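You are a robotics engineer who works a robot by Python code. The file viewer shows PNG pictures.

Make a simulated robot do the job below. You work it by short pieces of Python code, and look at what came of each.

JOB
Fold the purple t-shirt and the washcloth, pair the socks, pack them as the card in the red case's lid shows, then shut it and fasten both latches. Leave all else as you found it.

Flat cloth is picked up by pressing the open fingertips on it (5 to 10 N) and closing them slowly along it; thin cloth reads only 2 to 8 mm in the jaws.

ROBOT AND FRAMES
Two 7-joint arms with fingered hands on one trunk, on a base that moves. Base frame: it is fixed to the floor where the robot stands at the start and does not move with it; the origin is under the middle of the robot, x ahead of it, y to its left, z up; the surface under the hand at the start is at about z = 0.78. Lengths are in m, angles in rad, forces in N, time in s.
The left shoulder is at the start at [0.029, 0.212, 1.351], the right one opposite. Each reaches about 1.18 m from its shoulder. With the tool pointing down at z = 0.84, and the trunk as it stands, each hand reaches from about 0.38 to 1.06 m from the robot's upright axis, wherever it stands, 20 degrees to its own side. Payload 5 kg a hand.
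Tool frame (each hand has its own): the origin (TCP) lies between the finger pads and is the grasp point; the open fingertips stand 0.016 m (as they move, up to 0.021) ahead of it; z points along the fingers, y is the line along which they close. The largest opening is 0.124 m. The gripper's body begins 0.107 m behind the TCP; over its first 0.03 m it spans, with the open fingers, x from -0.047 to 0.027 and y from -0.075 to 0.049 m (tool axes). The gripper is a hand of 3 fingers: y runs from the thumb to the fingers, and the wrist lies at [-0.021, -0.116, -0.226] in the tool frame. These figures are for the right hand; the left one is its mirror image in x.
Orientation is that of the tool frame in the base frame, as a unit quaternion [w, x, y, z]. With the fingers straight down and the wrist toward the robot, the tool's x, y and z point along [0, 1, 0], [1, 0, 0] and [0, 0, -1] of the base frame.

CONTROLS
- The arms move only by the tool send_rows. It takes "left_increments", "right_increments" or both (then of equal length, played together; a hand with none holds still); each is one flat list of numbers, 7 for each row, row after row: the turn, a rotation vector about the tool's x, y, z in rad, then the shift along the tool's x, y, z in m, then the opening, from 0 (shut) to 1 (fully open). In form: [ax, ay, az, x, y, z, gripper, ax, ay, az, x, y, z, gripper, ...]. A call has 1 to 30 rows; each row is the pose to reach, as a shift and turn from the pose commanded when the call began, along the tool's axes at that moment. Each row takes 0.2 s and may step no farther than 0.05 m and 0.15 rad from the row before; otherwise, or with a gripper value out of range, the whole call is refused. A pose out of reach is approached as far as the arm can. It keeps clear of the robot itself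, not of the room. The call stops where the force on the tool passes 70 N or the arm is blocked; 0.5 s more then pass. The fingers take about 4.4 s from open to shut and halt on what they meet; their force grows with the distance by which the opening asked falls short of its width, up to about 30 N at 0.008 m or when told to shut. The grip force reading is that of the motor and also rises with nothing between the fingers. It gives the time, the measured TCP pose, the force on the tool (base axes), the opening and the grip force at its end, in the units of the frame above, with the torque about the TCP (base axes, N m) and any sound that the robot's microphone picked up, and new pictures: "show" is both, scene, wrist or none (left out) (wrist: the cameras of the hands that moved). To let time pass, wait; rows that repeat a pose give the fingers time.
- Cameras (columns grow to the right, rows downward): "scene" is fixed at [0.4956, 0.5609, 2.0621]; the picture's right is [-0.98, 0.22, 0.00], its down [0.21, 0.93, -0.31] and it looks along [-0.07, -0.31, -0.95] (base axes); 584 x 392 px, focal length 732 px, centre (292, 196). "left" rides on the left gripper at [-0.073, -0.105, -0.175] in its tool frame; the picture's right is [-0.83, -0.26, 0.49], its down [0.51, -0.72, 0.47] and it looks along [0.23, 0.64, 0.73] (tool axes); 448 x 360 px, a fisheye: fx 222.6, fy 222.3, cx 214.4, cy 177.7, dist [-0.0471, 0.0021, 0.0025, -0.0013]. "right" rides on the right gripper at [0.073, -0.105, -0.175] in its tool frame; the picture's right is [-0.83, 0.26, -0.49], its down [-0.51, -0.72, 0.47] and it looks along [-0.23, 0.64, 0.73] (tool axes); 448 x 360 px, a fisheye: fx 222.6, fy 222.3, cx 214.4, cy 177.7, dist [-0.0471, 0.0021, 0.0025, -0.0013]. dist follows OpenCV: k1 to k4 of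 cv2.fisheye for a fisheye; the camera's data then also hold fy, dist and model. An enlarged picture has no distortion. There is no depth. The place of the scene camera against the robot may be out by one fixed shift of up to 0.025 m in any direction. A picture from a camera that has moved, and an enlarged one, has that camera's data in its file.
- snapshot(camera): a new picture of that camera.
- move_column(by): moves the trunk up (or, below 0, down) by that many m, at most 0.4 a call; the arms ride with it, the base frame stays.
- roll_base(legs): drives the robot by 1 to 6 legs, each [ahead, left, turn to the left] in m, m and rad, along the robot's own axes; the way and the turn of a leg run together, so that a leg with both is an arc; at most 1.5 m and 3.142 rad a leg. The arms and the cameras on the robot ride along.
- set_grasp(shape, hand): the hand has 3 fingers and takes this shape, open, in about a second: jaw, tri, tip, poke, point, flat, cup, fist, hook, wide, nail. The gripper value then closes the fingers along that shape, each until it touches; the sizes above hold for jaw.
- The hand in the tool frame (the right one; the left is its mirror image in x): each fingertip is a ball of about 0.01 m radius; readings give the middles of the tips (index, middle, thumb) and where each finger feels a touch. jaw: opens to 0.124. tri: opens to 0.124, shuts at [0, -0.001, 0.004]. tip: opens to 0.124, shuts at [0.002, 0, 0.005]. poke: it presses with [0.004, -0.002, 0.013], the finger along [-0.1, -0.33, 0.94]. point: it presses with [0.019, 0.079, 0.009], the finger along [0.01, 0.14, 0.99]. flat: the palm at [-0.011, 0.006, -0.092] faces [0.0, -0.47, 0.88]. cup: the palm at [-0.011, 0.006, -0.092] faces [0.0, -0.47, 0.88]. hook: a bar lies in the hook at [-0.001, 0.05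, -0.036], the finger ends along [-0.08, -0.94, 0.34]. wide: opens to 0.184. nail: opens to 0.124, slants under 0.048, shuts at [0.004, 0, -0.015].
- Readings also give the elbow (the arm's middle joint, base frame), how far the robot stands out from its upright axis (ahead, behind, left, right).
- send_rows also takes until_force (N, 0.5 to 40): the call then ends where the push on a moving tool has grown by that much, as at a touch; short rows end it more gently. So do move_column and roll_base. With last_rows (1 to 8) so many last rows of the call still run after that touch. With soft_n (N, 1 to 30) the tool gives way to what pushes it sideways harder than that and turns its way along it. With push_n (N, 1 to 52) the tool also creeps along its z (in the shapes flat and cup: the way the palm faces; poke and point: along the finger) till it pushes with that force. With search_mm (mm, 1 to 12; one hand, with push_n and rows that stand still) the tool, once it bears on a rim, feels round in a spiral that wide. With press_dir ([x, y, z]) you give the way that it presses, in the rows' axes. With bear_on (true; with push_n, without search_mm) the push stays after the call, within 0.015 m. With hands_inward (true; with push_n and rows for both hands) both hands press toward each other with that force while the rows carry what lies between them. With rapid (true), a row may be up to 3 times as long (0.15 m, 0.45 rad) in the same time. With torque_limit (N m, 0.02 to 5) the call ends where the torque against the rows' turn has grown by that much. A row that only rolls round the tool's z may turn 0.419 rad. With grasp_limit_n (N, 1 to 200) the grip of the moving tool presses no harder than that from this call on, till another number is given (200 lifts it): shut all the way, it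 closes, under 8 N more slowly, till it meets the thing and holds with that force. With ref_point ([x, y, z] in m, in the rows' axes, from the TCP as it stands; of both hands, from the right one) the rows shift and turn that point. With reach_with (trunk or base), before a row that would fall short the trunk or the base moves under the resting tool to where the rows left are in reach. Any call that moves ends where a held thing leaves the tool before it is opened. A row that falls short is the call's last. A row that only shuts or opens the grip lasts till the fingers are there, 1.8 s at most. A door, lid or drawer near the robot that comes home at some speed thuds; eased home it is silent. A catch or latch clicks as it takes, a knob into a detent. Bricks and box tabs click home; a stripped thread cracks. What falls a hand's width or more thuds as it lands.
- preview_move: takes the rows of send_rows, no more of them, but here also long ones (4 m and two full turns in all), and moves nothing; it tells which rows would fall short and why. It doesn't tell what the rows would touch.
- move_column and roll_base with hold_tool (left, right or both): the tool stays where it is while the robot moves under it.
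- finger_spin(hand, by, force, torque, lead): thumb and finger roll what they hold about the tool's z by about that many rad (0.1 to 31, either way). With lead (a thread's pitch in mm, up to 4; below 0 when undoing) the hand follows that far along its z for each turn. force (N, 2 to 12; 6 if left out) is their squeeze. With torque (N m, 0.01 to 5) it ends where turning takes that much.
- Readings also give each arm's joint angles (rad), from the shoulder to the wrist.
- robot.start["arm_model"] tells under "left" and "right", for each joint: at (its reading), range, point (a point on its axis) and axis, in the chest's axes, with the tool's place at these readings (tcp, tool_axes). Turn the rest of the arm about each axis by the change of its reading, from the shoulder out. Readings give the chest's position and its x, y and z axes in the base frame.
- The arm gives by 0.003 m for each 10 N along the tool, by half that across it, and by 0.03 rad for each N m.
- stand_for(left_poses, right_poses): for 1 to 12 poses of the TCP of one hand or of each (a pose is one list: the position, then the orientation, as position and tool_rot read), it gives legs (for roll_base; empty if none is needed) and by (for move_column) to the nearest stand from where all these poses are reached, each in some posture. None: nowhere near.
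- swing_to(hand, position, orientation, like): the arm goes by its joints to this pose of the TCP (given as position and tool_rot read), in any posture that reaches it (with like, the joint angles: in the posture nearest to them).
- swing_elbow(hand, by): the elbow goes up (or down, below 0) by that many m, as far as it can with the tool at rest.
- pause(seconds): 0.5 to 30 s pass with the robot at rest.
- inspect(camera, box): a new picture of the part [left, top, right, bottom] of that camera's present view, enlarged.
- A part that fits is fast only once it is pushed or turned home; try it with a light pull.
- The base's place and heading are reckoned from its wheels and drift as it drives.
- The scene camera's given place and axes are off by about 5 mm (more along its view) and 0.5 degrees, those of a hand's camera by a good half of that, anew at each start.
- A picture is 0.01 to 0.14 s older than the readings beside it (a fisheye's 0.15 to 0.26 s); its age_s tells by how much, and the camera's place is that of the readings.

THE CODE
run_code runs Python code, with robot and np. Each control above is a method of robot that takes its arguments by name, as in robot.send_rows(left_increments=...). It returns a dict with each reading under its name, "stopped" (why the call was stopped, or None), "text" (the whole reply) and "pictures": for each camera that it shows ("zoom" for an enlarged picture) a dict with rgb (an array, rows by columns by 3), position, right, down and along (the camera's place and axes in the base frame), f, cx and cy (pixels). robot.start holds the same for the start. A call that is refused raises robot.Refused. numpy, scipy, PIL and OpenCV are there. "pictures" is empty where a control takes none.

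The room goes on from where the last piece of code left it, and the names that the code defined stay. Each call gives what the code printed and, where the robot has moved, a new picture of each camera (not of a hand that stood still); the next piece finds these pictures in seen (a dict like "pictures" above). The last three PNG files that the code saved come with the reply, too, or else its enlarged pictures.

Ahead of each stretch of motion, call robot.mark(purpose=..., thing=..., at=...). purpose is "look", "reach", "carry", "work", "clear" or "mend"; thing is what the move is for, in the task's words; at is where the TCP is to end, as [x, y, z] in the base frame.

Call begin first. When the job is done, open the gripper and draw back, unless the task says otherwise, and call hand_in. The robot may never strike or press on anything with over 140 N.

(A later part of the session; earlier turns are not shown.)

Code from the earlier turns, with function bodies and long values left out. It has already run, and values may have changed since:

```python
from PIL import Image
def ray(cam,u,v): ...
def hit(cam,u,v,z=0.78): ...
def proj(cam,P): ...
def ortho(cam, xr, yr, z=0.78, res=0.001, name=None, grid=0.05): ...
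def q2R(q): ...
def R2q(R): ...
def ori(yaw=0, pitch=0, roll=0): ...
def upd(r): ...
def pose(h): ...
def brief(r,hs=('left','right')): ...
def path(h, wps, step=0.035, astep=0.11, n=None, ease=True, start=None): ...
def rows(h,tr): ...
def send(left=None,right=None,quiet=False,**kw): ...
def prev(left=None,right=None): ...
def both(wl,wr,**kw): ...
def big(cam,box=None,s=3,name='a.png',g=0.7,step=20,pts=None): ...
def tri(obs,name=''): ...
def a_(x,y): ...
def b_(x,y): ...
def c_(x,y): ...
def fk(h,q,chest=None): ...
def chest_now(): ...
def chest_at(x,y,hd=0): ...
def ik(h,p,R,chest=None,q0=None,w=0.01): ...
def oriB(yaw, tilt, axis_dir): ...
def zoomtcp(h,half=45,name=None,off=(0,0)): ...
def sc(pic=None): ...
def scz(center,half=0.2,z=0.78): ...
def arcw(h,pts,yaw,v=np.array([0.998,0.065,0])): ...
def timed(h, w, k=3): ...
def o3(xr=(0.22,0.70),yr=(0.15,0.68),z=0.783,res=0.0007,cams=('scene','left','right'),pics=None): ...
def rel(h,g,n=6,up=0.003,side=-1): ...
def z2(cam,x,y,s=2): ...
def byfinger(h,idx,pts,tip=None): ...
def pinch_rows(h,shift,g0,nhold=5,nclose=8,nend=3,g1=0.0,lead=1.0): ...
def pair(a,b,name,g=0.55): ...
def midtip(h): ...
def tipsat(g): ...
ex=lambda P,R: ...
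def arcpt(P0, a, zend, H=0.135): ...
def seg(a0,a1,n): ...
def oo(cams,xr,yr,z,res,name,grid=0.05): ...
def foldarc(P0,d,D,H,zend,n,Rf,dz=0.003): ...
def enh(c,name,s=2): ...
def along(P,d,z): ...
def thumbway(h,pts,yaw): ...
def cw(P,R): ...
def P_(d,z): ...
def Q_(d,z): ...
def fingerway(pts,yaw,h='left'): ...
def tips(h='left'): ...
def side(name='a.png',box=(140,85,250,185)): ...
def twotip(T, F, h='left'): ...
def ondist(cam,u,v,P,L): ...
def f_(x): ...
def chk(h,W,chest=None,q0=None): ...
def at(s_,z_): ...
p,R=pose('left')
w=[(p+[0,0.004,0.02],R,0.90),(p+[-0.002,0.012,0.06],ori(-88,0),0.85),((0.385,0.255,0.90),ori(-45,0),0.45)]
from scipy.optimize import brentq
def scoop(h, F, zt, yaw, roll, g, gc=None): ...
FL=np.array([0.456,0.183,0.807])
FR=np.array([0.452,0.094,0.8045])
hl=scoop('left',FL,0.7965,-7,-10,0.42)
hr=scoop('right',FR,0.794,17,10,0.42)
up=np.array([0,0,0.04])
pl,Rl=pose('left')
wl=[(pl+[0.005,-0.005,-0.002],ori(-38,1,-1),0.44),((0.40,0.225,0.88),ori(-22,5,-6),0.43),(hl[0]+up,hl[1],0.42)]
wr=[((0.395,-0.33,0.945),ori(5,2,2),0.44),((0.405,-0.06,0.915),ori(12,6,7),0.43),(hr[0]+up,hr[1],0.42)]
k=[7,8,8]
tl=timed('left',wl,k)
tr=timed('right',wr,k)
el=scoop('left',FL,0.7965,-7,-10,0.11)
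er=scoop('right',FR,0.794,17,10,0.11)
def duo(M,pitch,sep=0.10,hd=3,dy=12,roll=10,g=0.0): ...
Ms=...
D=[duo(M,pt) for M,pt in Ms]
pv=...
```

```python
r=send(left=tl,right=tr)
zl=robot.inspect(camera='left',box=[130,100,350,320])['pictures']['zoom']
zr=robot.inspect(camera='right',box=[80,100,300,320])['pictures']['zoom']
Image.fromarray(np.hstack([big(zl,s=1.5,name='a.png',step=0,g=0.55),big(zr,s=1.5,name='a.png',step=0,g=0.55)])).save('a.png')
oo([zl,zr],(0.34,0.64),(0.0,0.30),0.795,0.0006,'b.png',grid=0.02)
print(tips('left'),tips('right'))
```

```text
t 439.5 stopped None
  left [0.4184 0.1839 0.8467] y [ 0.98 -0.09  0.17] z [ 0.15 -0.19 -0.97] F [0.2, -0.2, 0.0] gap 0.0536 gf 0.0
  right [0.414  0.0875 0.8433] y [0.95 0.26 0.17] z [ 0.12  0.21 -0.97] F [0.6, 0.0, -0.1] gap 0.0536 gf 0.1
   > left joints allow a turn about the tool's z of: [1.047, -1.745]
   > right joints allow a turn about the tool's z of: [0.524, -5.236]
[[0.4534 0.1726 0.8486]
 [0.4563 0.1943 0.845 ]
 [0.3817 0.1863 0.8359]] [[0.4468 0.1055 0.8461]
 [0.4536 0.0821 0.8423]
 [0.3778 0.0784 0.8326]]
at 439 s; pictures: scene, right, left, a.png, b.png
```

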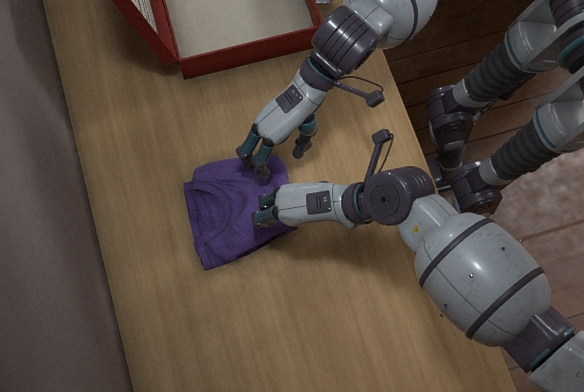

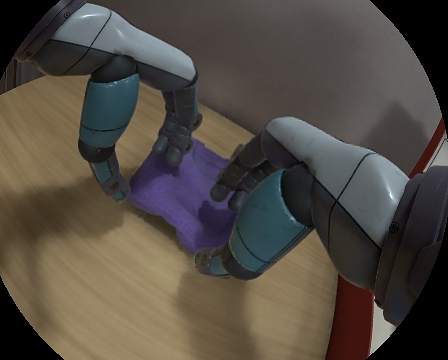

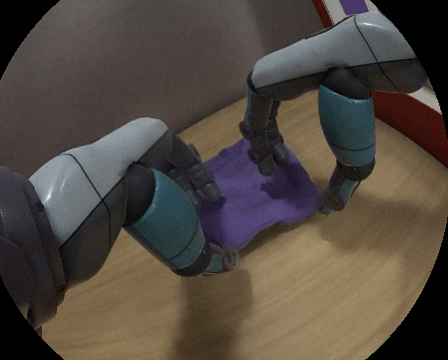

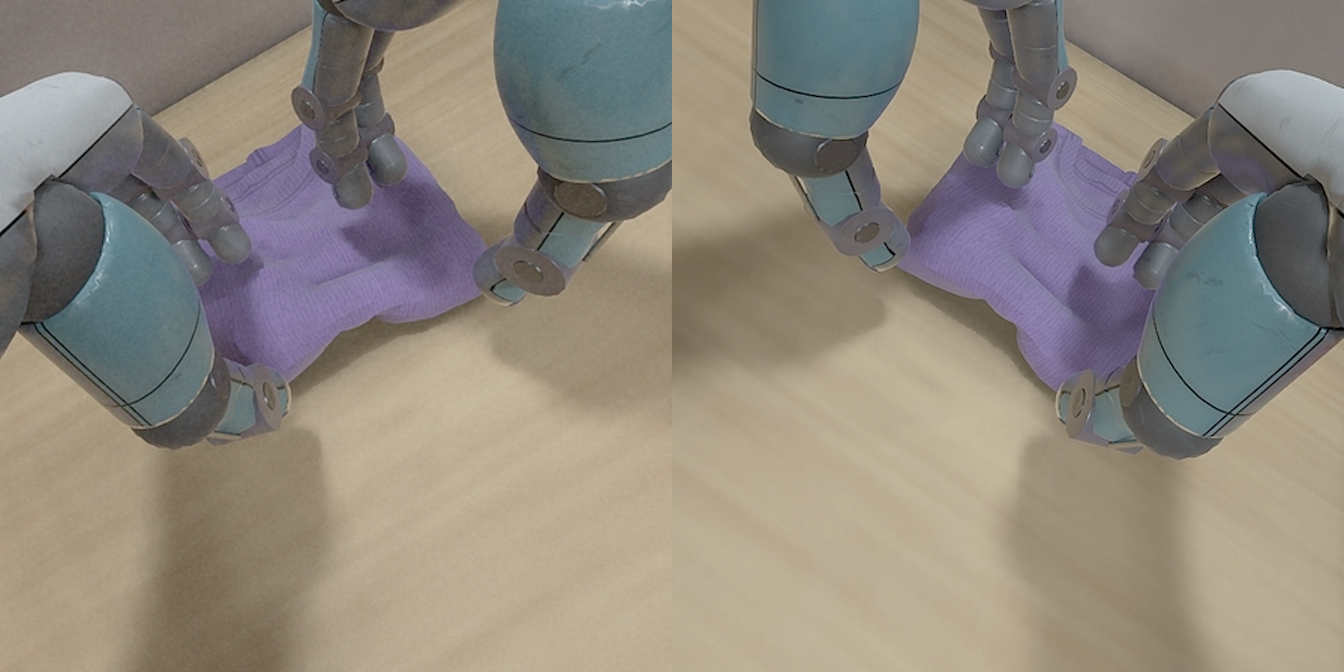

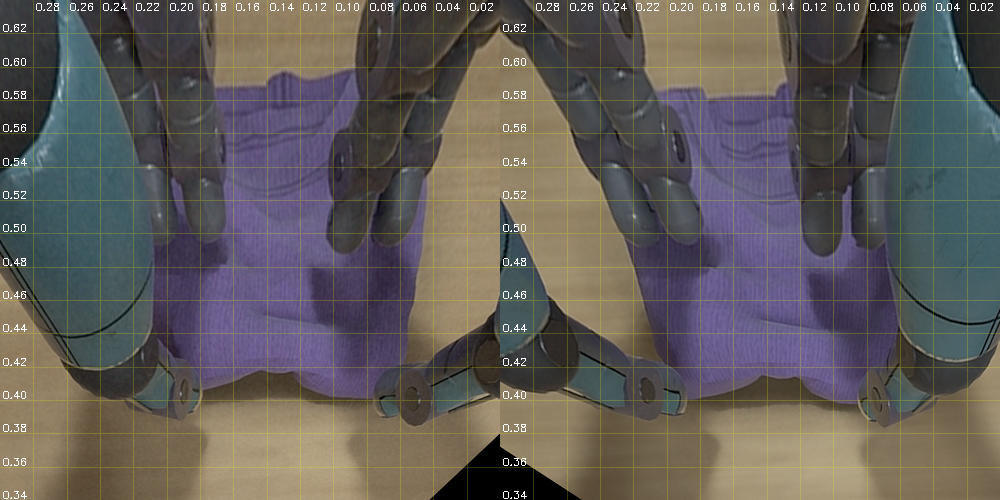

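```python
tl=path('left',[hl],n=5);tr=path('right',[hr],n=5)
r=send(left=tl,right=tr)
robot.mark(purpose='work',thing='purple t-shirt',at=[0.437,0.137,0.805])
gs=np.linspace(0.42,0.0,15)[1:]
tl=[];tr=[]
for i,g_ in enumerate(list(gs)+[0,0,0]):
    ga=max(g_+0.015,0.125)
    tl.append(scoop('left',FL,0.7965,-7,-10,ga,g_));tr.append(scoop('right',FR,0.794,17,10,ga,g_))
r=send(left=tl,right=tr,grasp_limit_n=15)
zl=robot.inspect(camera='left',box=[130,100,350,320])['pictures']['zoom']
zr=robot.inspect(camera='right',box=[80,100,300,320])['pictures']['zoom']
Image.fromarray(np.hstack([big(zl,s=1.5,name='a.png',step=0,g=0.55),big(zr,s=1.5,name='a.png',step=0,g=0.55)])).save('a.png')
print(tips('left'),tips('right'))
```

```text
t 441.0 stopped None
  left [0.4186 0.183  0.807 ] y [ 0.98 -0.09  0.18] z [ 0.16 -0.19 -0.97] F [0.4, -0.1, 1.3] gap 0.0536 gf 0.0
  right [0.415  0.087  0.8041] y [0.95 0.25 0.17] z [ 0.12  0.22 -0.97] F [0.5, 0.3, 0.3] gap 0.0536 gf 0.1
   > left joints allow a turn about the tool's z of: [1.222, -1.396]
   > right joints allow a turn about the tool's z of: [0.349, -5.236]
t 444.9 stopped None
  left [0.4369 0.1812 0.8061] y [ 0.94 -0.05  0.34] z [ 0.33 -0.2  -0.92] F [-0.1, -0.5, 2.2] gap 0.0067 gf 14.8
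  right [0.4325 0.0922 0.8035] y [0.91 0.22 0.34] z [ 0.28  0.26 -0.92] F [0.5, 0.1, 1.1] gap 0.01 gf 14.7
   > left_mean force: [-0.22, -0.53, 1.9]
   > right_mean force: [0.43, 0.2, 1.15]
   > left joints allow a turn about the tool's z of: [5.411, -1.745]
   > right joints allow a turn about the tool's z of: [0.175, -5.411]
[[0.4487 0.171  0.8065]
 [0.4511 0.1954 0.8028]
 [0.428  0.18   0.8017]] [[0.443  0.1051 0.8057]
 [0.4513 0.0825 0.8022]
 [0.4236 0.0925 0.7981]]
at 445 s; pictures: scene, right, left, a.png
```

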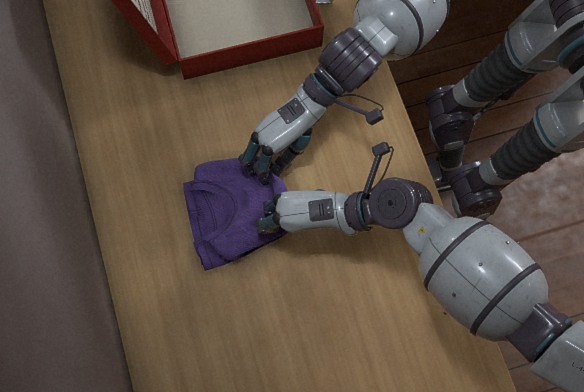

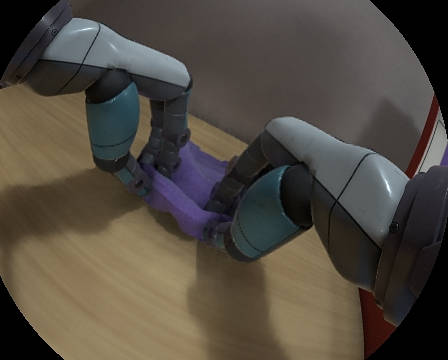

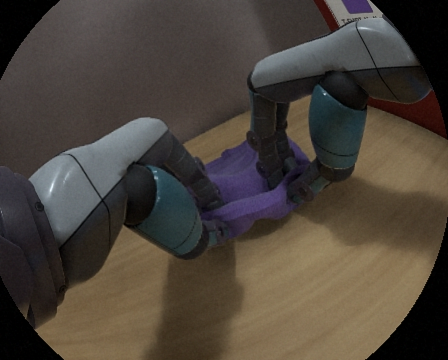

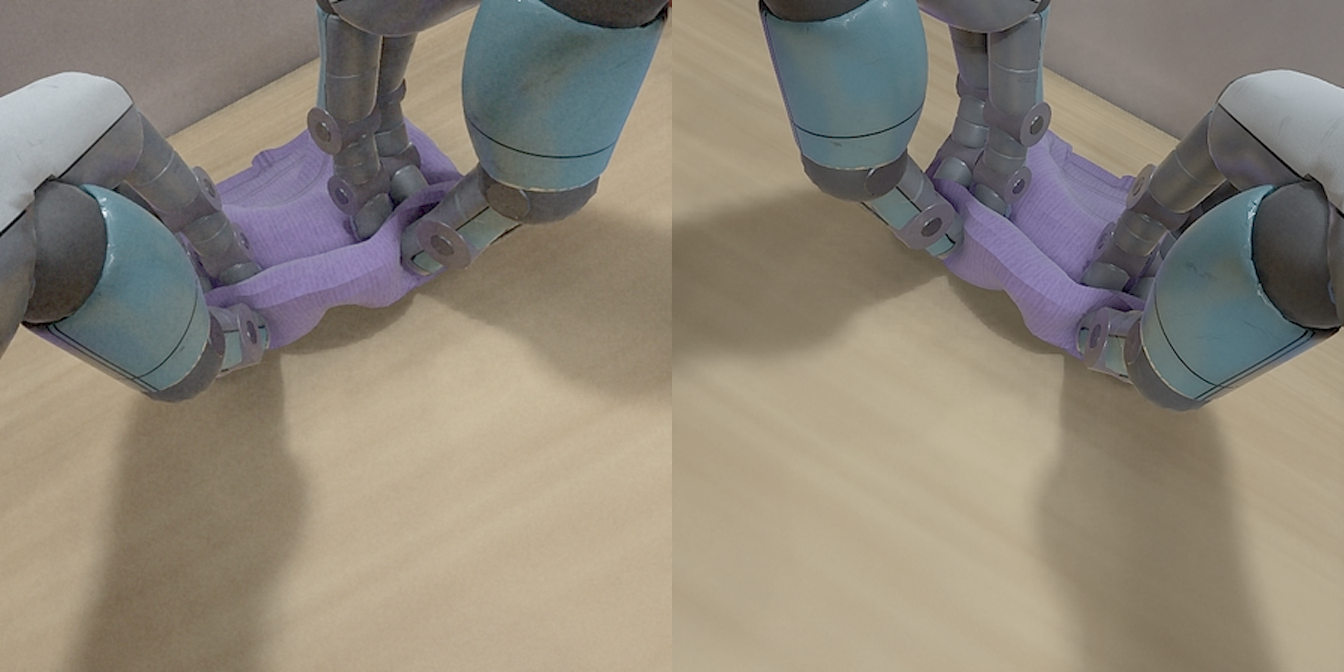

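```python
robot.mark(purpose='carry',thing='purple t-shirt',at=[0.36,-0.263,0.812])
D=[duo((0.436,0.137,0.825),20,sep=0.094,hd=4),duo((0.448,0.139,0.87),19,sep=0.104,hd=4)]
tl=timed('left',[a for a,b in D],[3,4]);tr=timed('right',[b for a,b in D],[3,4])
pv=prev(left=tl,right=tr)
if 'every row' in pv['text']:
    r=send(left=tl,right=tr)
    zl=robot.inspect(camera='left',box=[130,100,370,340])['pictures']['zoom']
    zr=robot.inspect(camera='right',box=[60,100,300,340])['pictures']['zoom']
    Image.fromarray(np.hstack([big(zl,s=1.5,name='a.png',step=0,g=0.55),big(zr,s=1.5,name='a.png',step=0,g=0.55)])).save('a.png')
    zs=scz((0.49,0.15),0.16);big(zs,s=1.5,name='c.png',step=0,g=0.55)
```

```text
every row is in reach
left fingertips at the last pose, as now bent (base frame): [[0.456, 0.18, 0.871], [0.459, 0.205, 0.868], [0.435, 0.191, 0.865]]
right fingertips at the last pose, as now bent (base frame): [[0.463, 0.099, 0.87], [0.47, 0.077, 0.866], [0.443, 0.088, 0.864]]
t 447.6 stopped None
  left [0.4449 0.1905 0.8707] y [ 0.94 -0.07  0.33] z [ 0.31 -0.21 -0.93] F [0.5, -3.1, -0.3] gap 0.0063 gf 15.4
  right [0.4516 0.0881 0.8689] y [0.92 0.2  0.32] z [ 0.27  0.25 -0.93] F [0.1, 2.6, -0.4] gap 0.0092 gf 14.6
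   > left joints allow a turn about the tool's z of: [5.411, -1.745]
   > right joints allow a turn about the tool's z of: [0.349, -5.411]
at 448 s; pictures: scene, right, left, a.png, c.png
```

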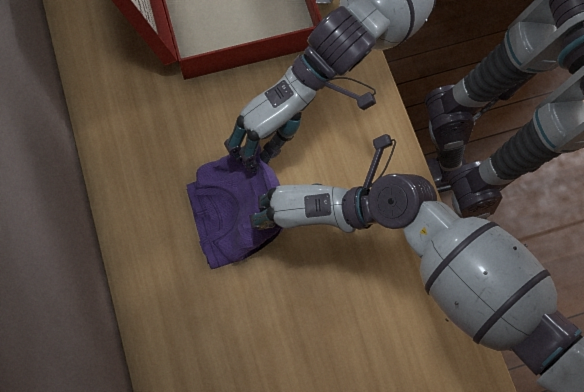

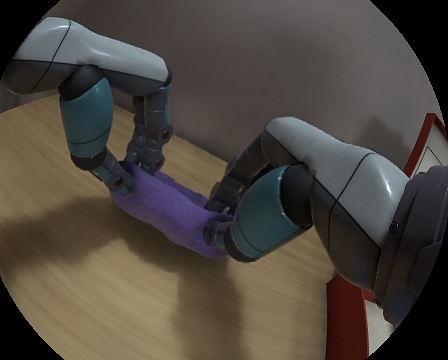

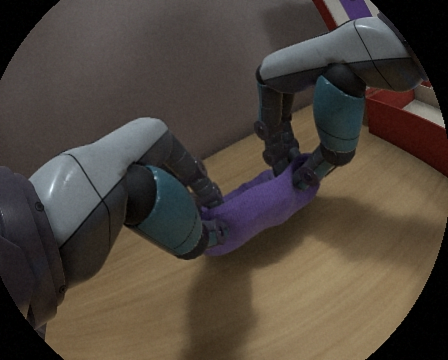

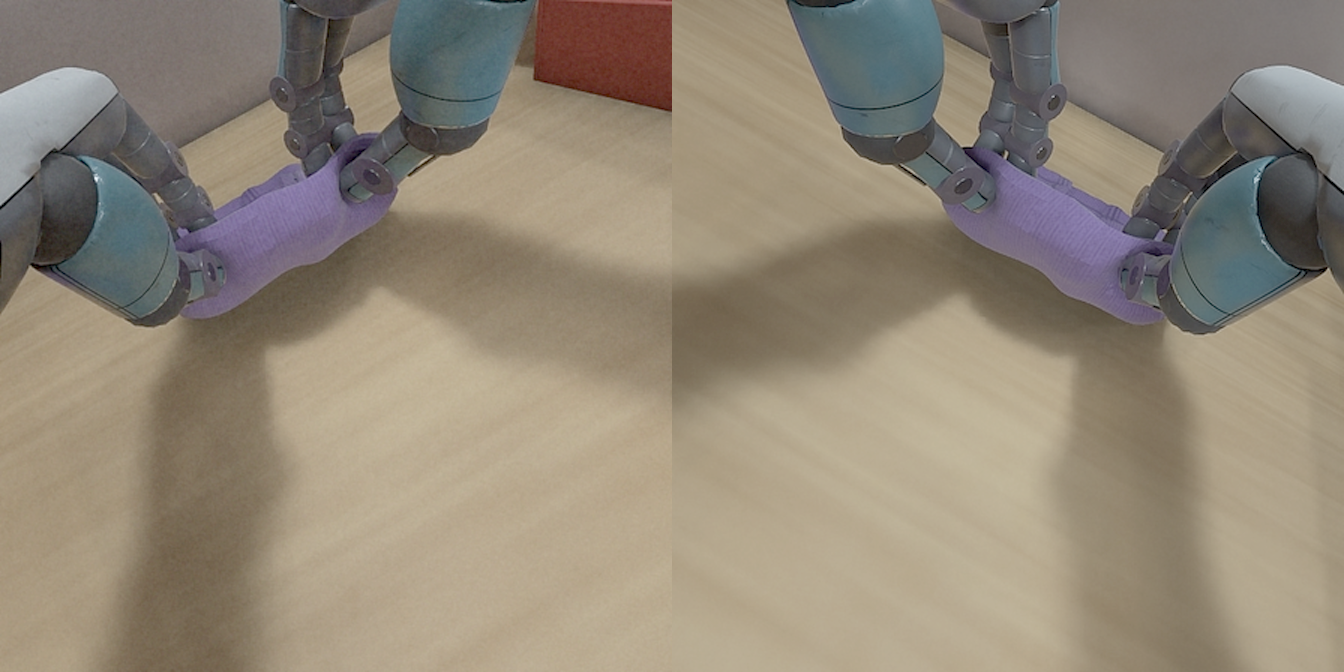

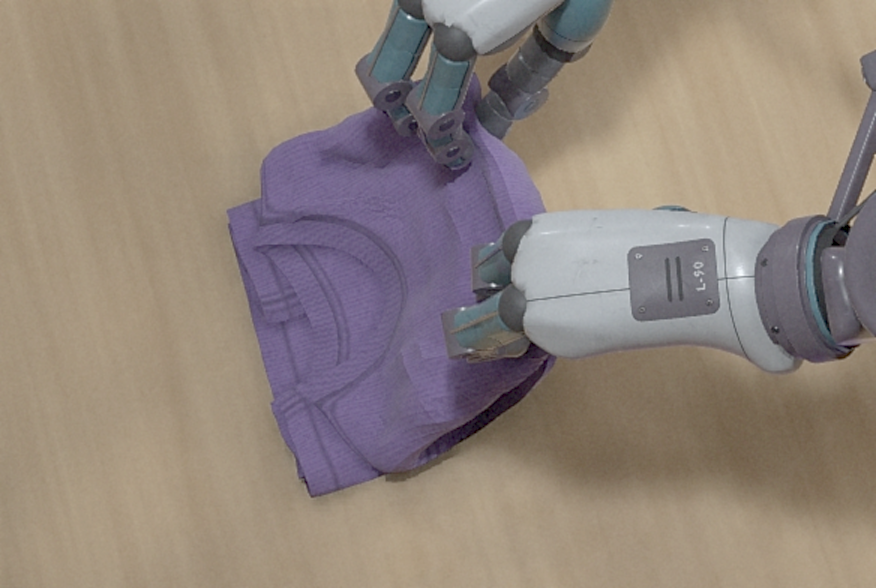

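```python
D=[duo((0.485,0.14,0.935),18,sep=0.1015,hd=4),duo((0.525,0.138,0.995),17,sep=0.1015,hd=4),duo((0.515,0.10,1.055),17,sep=0.1015,hd=3)]
tl=timed('left',[a for a,b in D],[4,3,4]);tr=timed('right',[b for a,b in D],[4,3,4])
pv=prev(left=tl,right=tr)
if 'every row' in pv['text']:
    r=send(left=tl,right=tr)
    zl=robot.inspect(camera='left',box=[150,120,390,360])['pictures']['zoom']
    zr=robot.inspect(camera='right',box=[40,120,280,360])['pictures']['zoom']
    Image.fromarray(np.hstack([big(zl,s=1.5,name='a.png',step=0,g=0.55),big(zr,s=1.5,name='a.png',step=0,g=0.55)])).save('a.png')
    zs=scz((0.52,0.05),0.2);big(zs,s=1.5,name='c.png',step=0,g=0.55)
```

```text
every row is in reach
left fingertips at the last pose, as now bent (base frame): [[0.524, 0.139, 1.056], [0.527, 0.164, 1.052], [0.502, 0.15, 1.051]]
right fingertips at the last pose, as now bent (base frame): [[0.529, 0.061, 1.055], [0.535, 0.038, 1.051], [0.509, 0.048, 1.049]]
t 450.4 stopped None
  left [0.5123 0.1495 1.0554] y [ 0.95 -0.1   0.29] z [ 0.26 -0.21 -0.94] F [0.4, -1.5, -0.4] gap 0.0063 gf 14.5
  right [0.5176 0.0488 1.0532] y [0.94 0.2  0.29] z [ 0.24  0.24 -0.94] F [-0.1, 1.7, -0.5] gap 0.0092 gf 15.0
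   > left joints allow a turn about the tool's z of: [4.189, -1.745]
   > right joints allow a turn about the tool's z of: [1.222, -4.363]
at 452 s; pictures: scene, right, left, a.png, c.png
```

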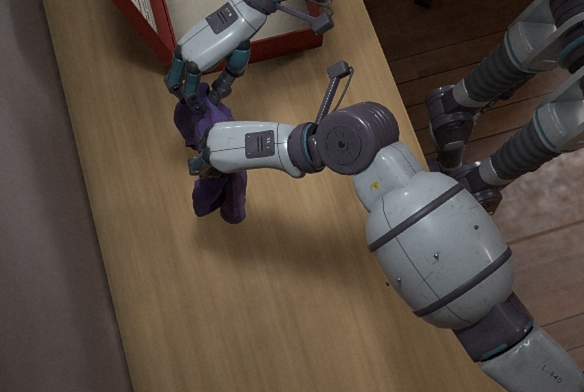

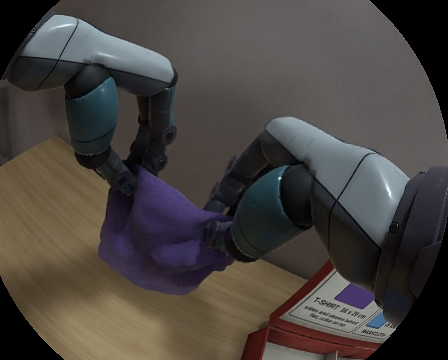

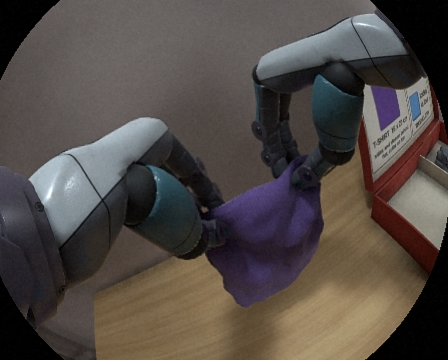

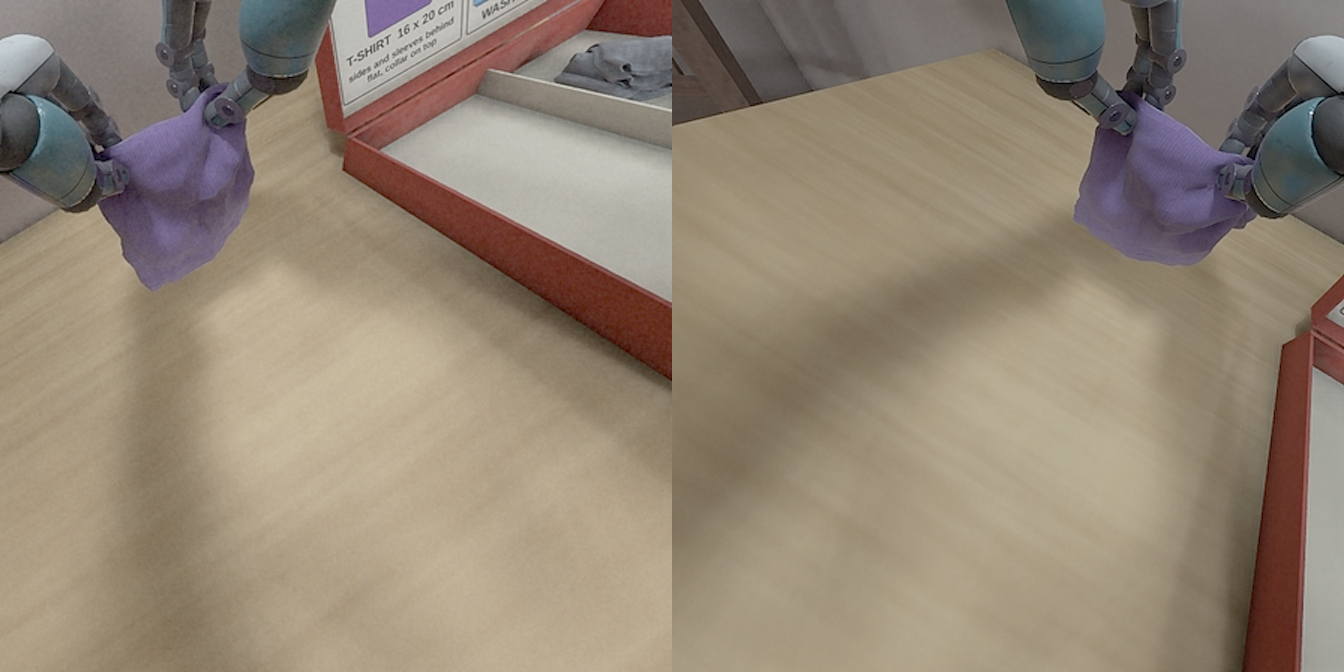

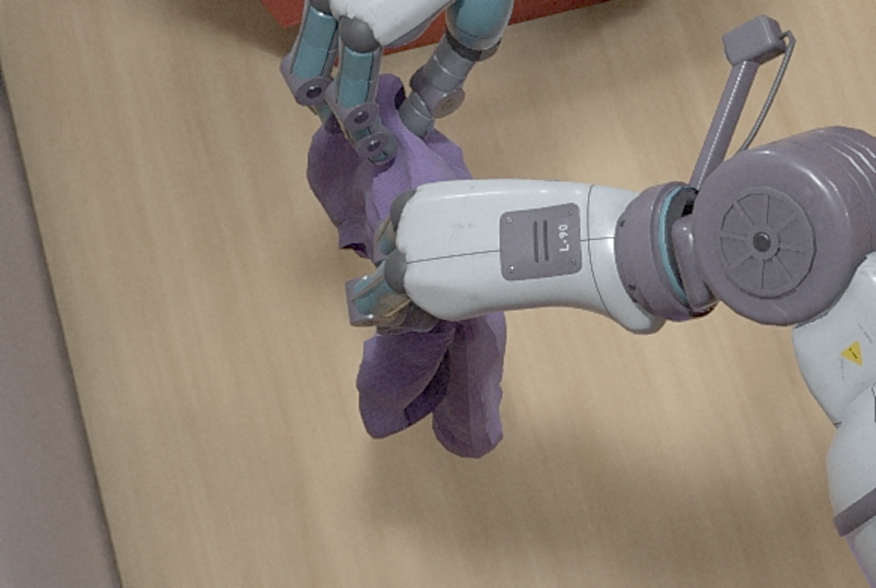

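```python
tri([z2(zl,152,290,1.5),z2(zr,403,217,1.5),z2(zs,490,450,1.5)],'hem left')
tri([z2(zl,152,290,1.5),z2(zs,490,450,1.5)],'hem left ls')
for nm,(u_,v_) in (('sh left',(375,437)),('sh right',(318,140)),('hem left',(480,455))):
    print(nm,hit(zs,u_/1.5,v_/1.5,0.91),hit(zs,u_/1.5,v_/1.5,0.87))
# silhouettes on the vertical plane x=0.515
def onx(cam,u,v,x):
    d_=ray(cam,u,v);o=np.array(cam['position']);return o+d_*(x-o[0])/d_[0]
for u_,v_ in ((152,290),(185,275),(215,258),(238,222),(254,175)): print('L',onx(zl,u_/1.5,v_/1.5,0.505))
for u_,v_ in ((403,217),(440,250),(490,264),(530,258),(550,235),(585,218)): print('R',onx(zr,u_/1.5,v_/1.5,0.505))
```

```text
hem left [0.5083 0.1859 0.8443] [2.3 2.6 0.4]
hem left ls [0.5074 0.186  0.8424] [0.8 0.8]
sh left [0.5736 0.1832 0.91  ] [0.5762 0.1703 0.87  ]
sh right [ 0.5735 -0.0195  0.91  ] [ 0.5761 -0.0394  0.87  ]
hem left [0.5137 0.2082 0.91  ] [0.5142 0.1962 0.87  ]
L [0.505  0.1857 0.8438]
L [0.505  0.1414 0.8387]
L [0.505  0.0989 0.8419]
L [0.505  0.0597 0.8934]
L [0.505  0.0326 0.9597]
R [0.505  0.1793 0.8582]
R [0.505  0.121  0.8408]
R [0.505  0.0589 0.8819]
R [0.505  0.0273 0.938 ]
R [0.505  0.0255 0.9878]
R [0.505  0.0117 1.0318]
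at 452 s; pictures: none, as the robot has not moved
```

```python
Ms=[((0.49,0.02,1.088),17),((0.465,-0.12,1.092),17),((0.47,-0.235,1.088),17),((0.495,-0.25,1.055),17),((0.53,-0.25,1.012),17)]
D=[duo(M,pt,sep=0.1015,hd=2.3) for M,pt in Ms]
k=[5,6,6,4,4]
tl=timed('left',[a for a,b in D],k);tr=timed('right',[b for a,b in D],k)
pv=prev(left=tl,right=tr)
if 'every row' in pv['text']:
    r=send(left=tl,right=tr)
    zl=robot.inspect(camera='left',box=[150,120,390,360])['pictures']['zoom']
    zr=robot.inspect(camera='right',box=[40,120,280,360])['pictures']['zoom']
    Image.fromarray(np.hstack([big(zl,s=1.5,name='a.png',step=0,g=0.55),big(zr,s=1.5,name='a.png',step=0,g=0.55)])).save('a.png')
```

```text
every row is in reach
left fingertips at the last pose, as now bent (base frame): [[0.539, -0.209, 1.013], [0.542, -0.185, 1.009], [0.517, -0.198, 1.008]]
right fingertips at the last pose, as now bent (base frame): [[0.543, -0.289, 1.014], [0.549, -0.312, 1.01], [0.523, -0.302, 1.008]]
t 457.1 stopped None
  left [ 0.5276 -0.1993  1.0121] y [ 0.95 -0.12  0.28] z [ 0.25 -0.21 -0.95] F [0.3, -2.0, 0.0] gap 0.0063 gf 15.1
  right [ 0.5319 -0.3007  1.0118] y [0.94 0.19 0.29] z [ 0.24  0.23 -0.94] F [0.3, 1.8, -0.6] gap 0.0092 gf 15.3
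   > left joints allow a turn about the tool's z of: [1.396, -0.698]
   > right joints allow a turn about the tool's z of: [1.047, -3.491]
at 458 s; pictures: scene, right, left, a.png
```

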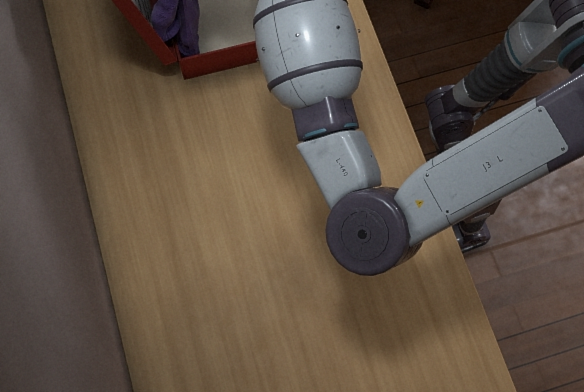

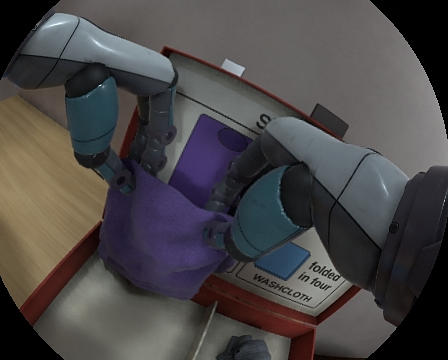

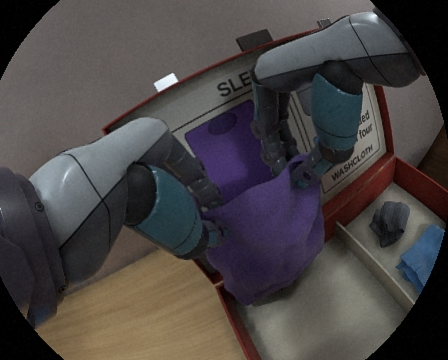

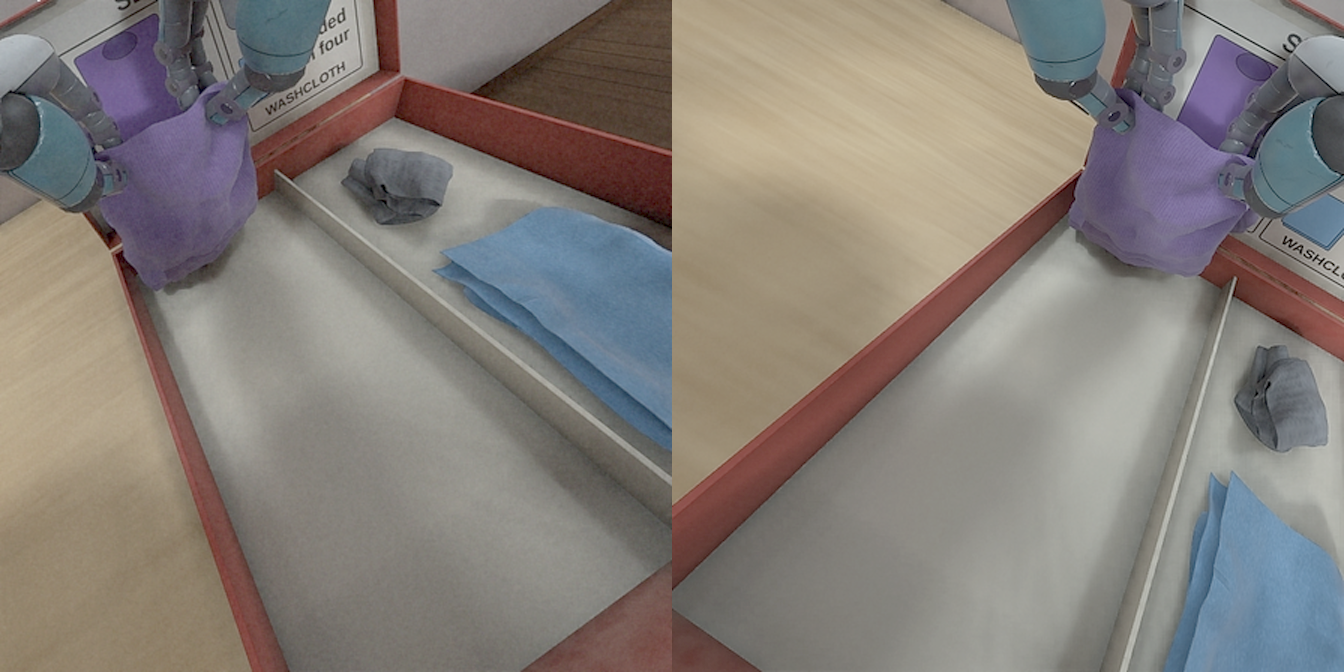

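```python
CL6=robot.snapshot(camera='left')['pictures']['left'];CR6=robot.snapshot(camera='right')['pictures']['right']
TL=robot.inspect(camera='left',box=[140,10,300,120])['pictures']['zoom'];TR=robot.inspect(camera='right',box=[200,40,370,170])['pictures']['zoom']
big(TL,s=2,name='b.png',step=0,g=0.6);big(TR,s=2,name='c.png',step=0,g=0.6)
Ms=[((0.522,-0.25,0.998),17),((0.49,-0.251,0.984),17),((0.45,-0.252,0.955),17),((0.41,-0.254,0.91),16),((0.378,-0.256,0.862),14),((0.362,-0.257,0.832),11)]
D=[duo(M,pt,sep=0.1015,hd=2.3) for M,pt in Ms]
k=[2,3,3,4,4,4]
tl=timed('left',[a for a,b in D],k);tr=timed('right',[b for a,b in D],k)
pv=prev(left=tl,right=tr)
if 'every row' in pv['text']:
    r=send(left=tl,right=tr)
    L=robot.snapshot(camera='left')['pictures']['left'];Rr=robot.snapshot(camera='right')['pictures']['right']
    pair(L,Rr,'a.png')
```

```text
every row is in reach
left fingertips at the last pose, as now bent (base frame): [[0.372, -0.218, 0.832], [0.375, -0.193, 0.828], [0.35, -0.206, 0.829]]
right fingertips at the last pose, as now bent (base frame): [[0.375, -0.296, 0.831], [0.381, -0.319, 0.827], [0.355, -0.309, 0.827]]
t 462.3 stopped None
  left [ 0.3613 -0.2065  0.832 ] y [ 0.97 -0.13  0.2 ] z [ 0.17 -0.2  -0.97] F [0.3, -2.5, 0.2] gap 0.0063 gf 14.6
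  right [ 0.3644 -0.3078  0.8313] y [0.96 0.21 0.19] z [ 0.14  0.21 -0.97] F [-0.1, 2.2, 0.1] gap 0.0092 gf 15.0
   > left joints allow a turn about the tool's z of: [6.283, -1.396]
   > right joints allow a turn about the tool's z of: [0.873, -3.665]
at 462 s; pictures: scene, right, left, b.png, c.png, a.png
```

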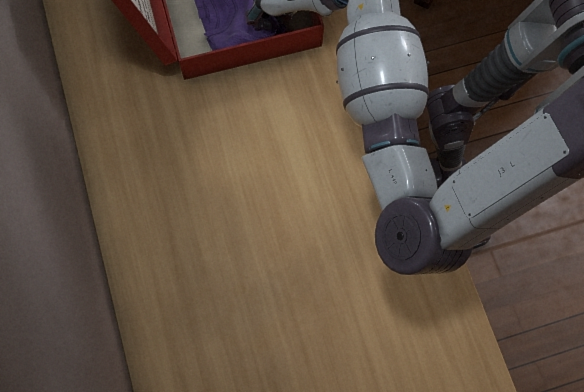

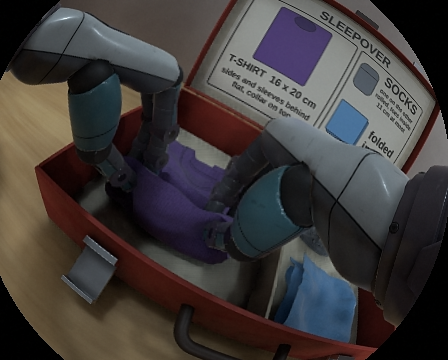

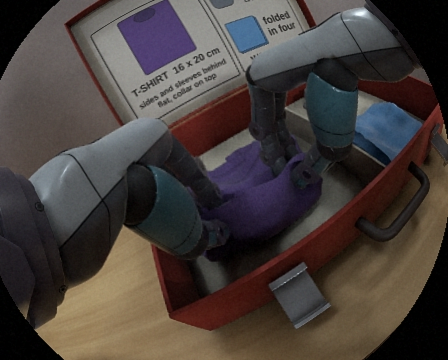

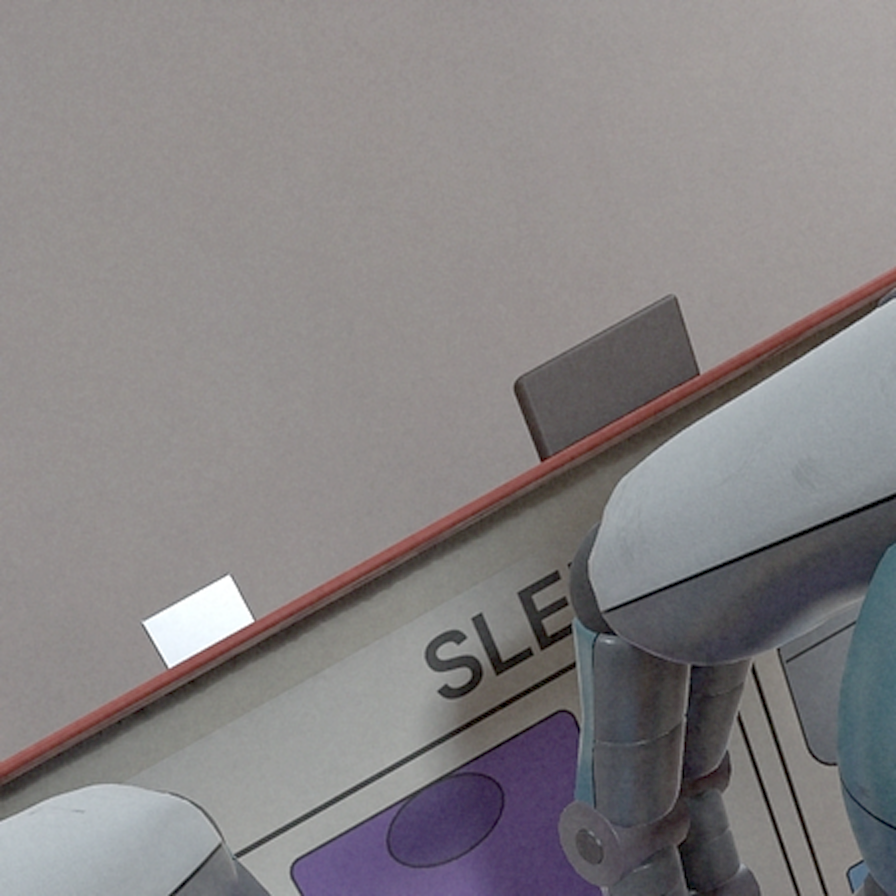

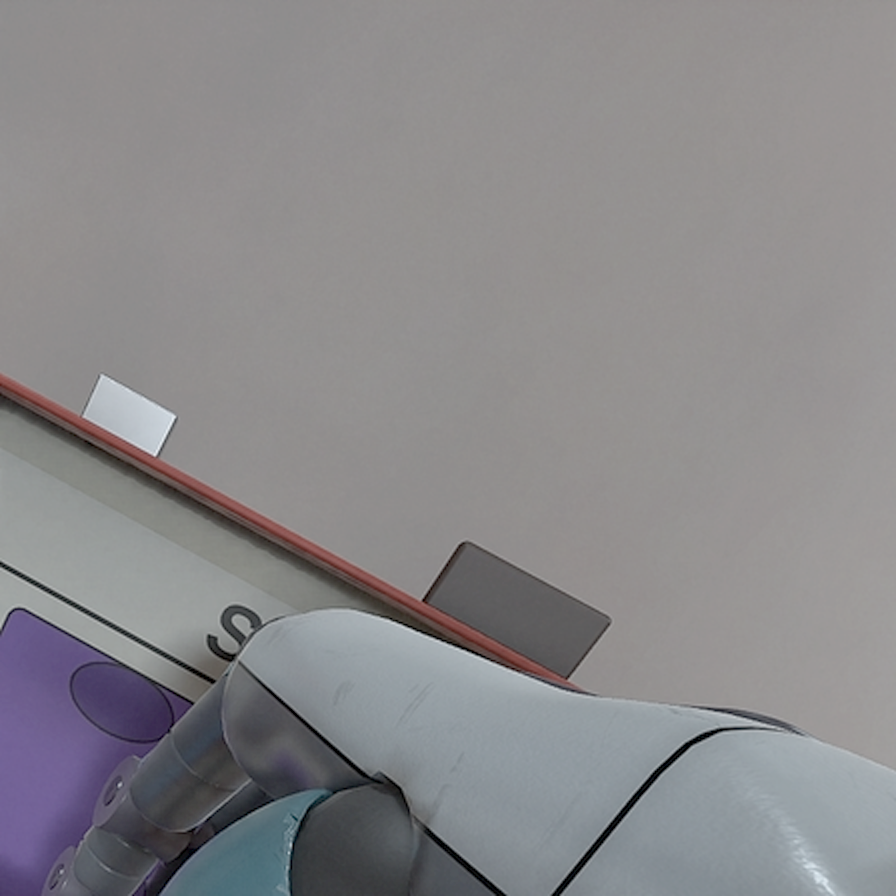

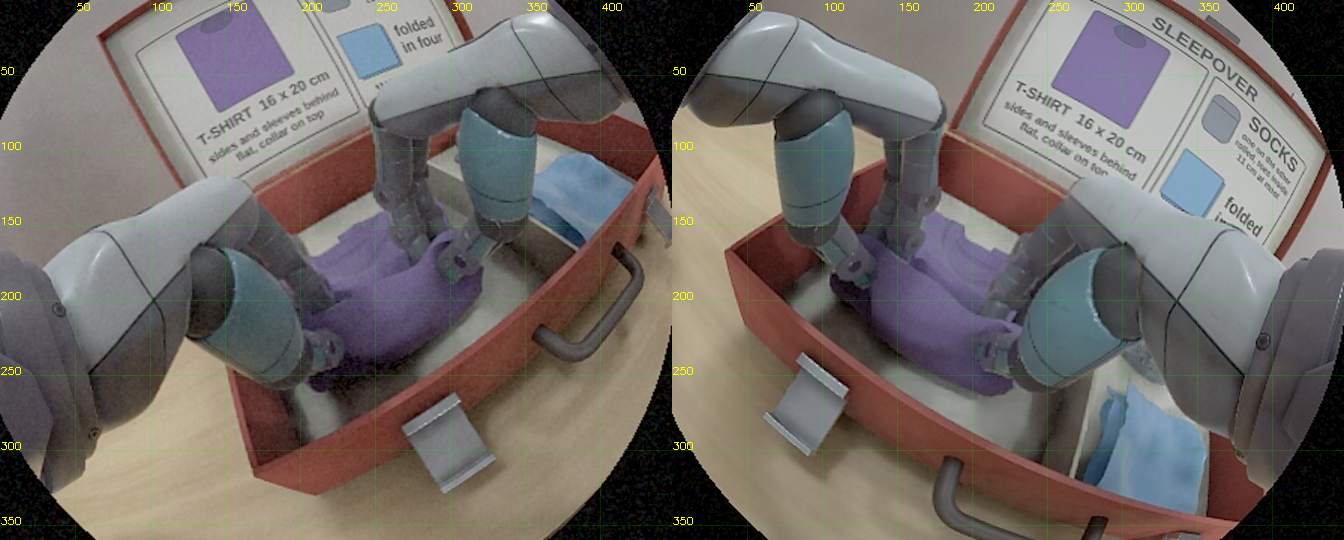

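```python
def onplane(cam,u,v,P,n):
    d_=ray(cam,u,v);o=np.array(cam['position']);return o+d_*((P-o)@n)/(d_@n)
p,R=pose('left');n_=R.apply([1,0,0])
for u_,v_ in ((103,130),(104,200),(112,235),(140,262),(165,280),(150,230),(183,130)):
    X=onplane(Rr,u_/1.5,v_/1.5,p,n_); print(R.inv().apply(X-p).round(3),X.round(3))
print('tab')
tri([z2(TL,516,380),z2(TR,467,541)],'tab top left');tri([z2(TL,675,295),z2(TR,611,620)],'tab top right')
tri([z2(TL,541,460),z2(TR,424,600)],'rim at tab left')
tri([z2(TL,142,622),z2(TR,102,375)],'catch top left');tri([z2(TL,231,575),z2(TR,178,416)],'catch top right')
LA=robot.inspect(camera='left',box=[255,250,345,340])['pictures']['zoom'];RA=robot.inspect(camera='right',box=[48,225,138,315])['pictures']['zoom']
big(LA,s=2,name='a.png',step=0,g=0.55);big(RA,s=2,name='b.png',step=0,g=0.55)
```

```text
[ 0.    -0.045 -0.11 ] [ 0.299 -0.179  0.93 ]
[ 0.    -0.052 -0.076] [ 0.298 -0.185  0.896]
[-0.    -0.054 -0.055] [ 0.299 -0.189  0.875]
[-0.    -0.043 -0.026] [ 0.315 -0.196  0.849]
[-0.    -0.031  0.001] [ 0.332 -0.203  0.825]
[-0.    -0.031 -0.043] [ 0.324 -0.194  0.867]
[-0.    -0.    -0.092] [ 0.346 -0.188  0.921]
tab
tab top left [ 0.6693 -0.3401  1.1482] [0.2 0.2]
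tab top right [ 0.6706 -0.3932  1.148 ] [0.2 0.2]
rim at tab left [ 0.6672 -0.3398  1.1271] [0.1 0.1]
catch top left [ 0.6422 -0.2124  1.1414] [0.1 0.1]
catch top right [ 0.6448 -0.2395  1.1412] [0.3 0.3]
at 462 s; pictures: a.png, b.png
```

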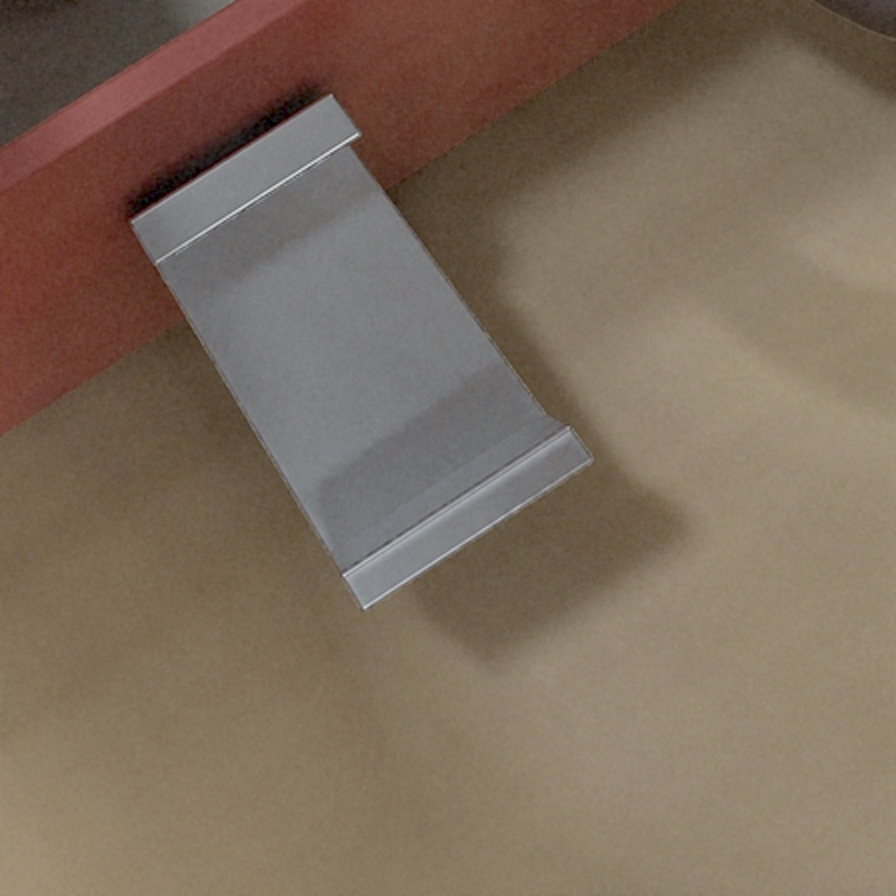

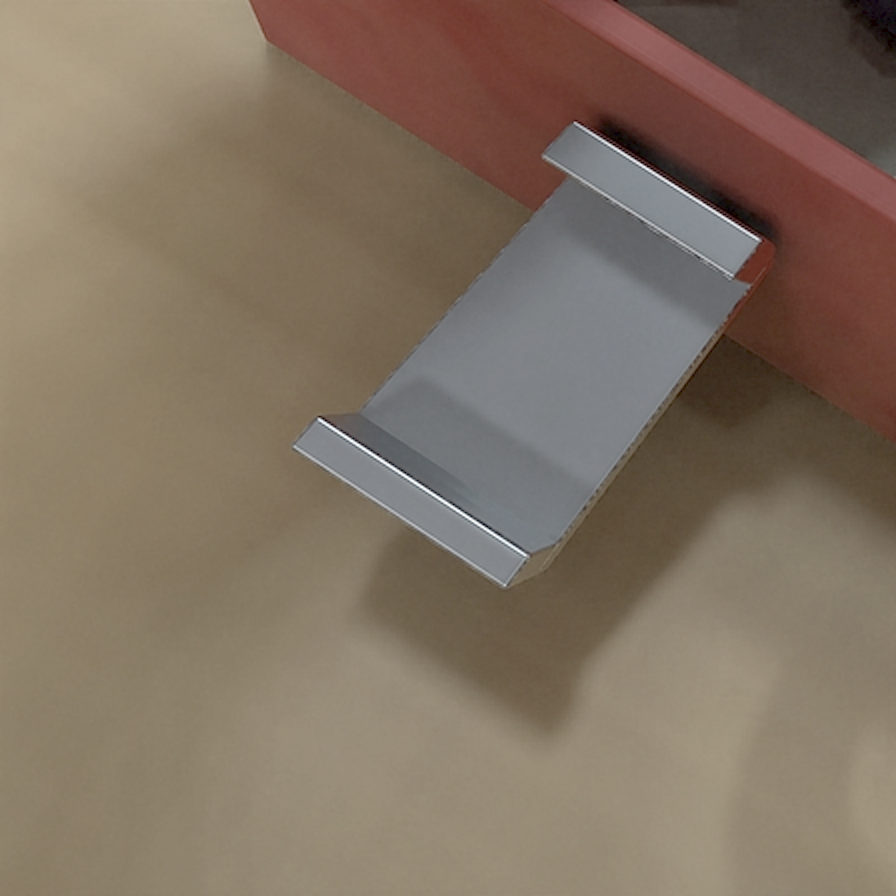

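```python
robot.mark(purpose='clear',thing='purple t-shirt',at=[0.36,-0.257,0.93])
fl=tips('left')[:2].mean(0);fr=tips('right')[:2].mean(0); print(fl,fr)
def hp(h,F,yaw,pt,roll,g,ga=None):
    t_,f_=tipsat(g if ga is None else ga)
    if h=='left': f_=f_*[-1,1,1]
    R=ori(yaw,pt,roll); return (np.array(F)-R.apply(f_),R,g)
def both_f(dx,z,pt,g,ga=None,roll=10,dy=0):
    return hp('left',[fl[0]+dx,fl[1]+dy,z+0.001],-9.7,pt,-roll,g,ga),hp('right',[fr[0]+dx,fr[1]-dy,z-0.001],14.3,pt,roll,g,ga)
D=[both_f(0.003,0.814,8,0.0,0.04),both_f(0.003,0.812,3,0.14),both_f(0.003,0.812,1,0.25),both_f(0.006,0.835,0,0.27),both_f(0.006,0.89,0,0.27,roll=7,dy=0.01),both_f(0.0,0.935,0,0.27,roll=3,dy=0.035)]
k=[3,4,4,3,3,4]
tl=timed('left',[a for a,b in D],k);tr=timed('right',[b for a,b in D],k)
pv=prev(left=tl,right=tr)
if 'every row' in pv['text']:
    r=send(left=tl,right=tr)
    L=robot.snapshot(camera='left')['pictures']['left'];Rr=robot.snapshot(camera='right')['pictures']['right']
    zl=robot.inspect(camera='left',box=[170,150,350,330])['pictures']['zoom']
    zr=robot.inspect(camera='right',box=[80,150,260,330])['pictures']['zoom']
    Image.fromarray(np.hstack([big(zl,s=1.5,name='a.png',step=0,g=0.55),big(zr,s=1.5,name='a.png',step=0,g=0.55)])).save('a.png')
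    oo([zl,zr],(0.27,0.58),(-0.41,-0.12),0.803,0.0005,'b.png',grid=0.02)
```

```text
[ 0.3735 -0.2053  0.829 ] [ 0.3781 -0.307   0.8293]
every row is in reach
left fingertips at the last pose, as now bent (base frame): [[0.356, -0.18, 0.937], [0.36, -0.155, 0.937], [0.335, -0.168, 0.94]]
right fingertips at the last pose, as now bent (base frame): [[0.361, -0.333, 0.935], [0.367, -0.357, 0.934], [0.341, -0.347, 0.937]]
t 467.1 stopped None
  left [ 0.3462 -0.1693  0.9413] y [ 0.99 -0.17 -0.  ] z [-0.01 -0.05 -1.  ] F [0.1, -0.3, 0.0] gap 0.0337 gf 0.0
  right [ 0.3507 -0.3457  0.939 ] y [0.97 0.25 0.  ] z [-0.01  0.05 -1.  ] F [0.3, 0.2, 0.2] gap 0.0322 gf 0.0
   > left joints allow a turn about the tool's z of: [4.712, -1.222]
   > right joints allow a turn about the tool's z of: [1.222, -3.665]
at 467 s; pictures: scene, right, left, a.png, b.png
```

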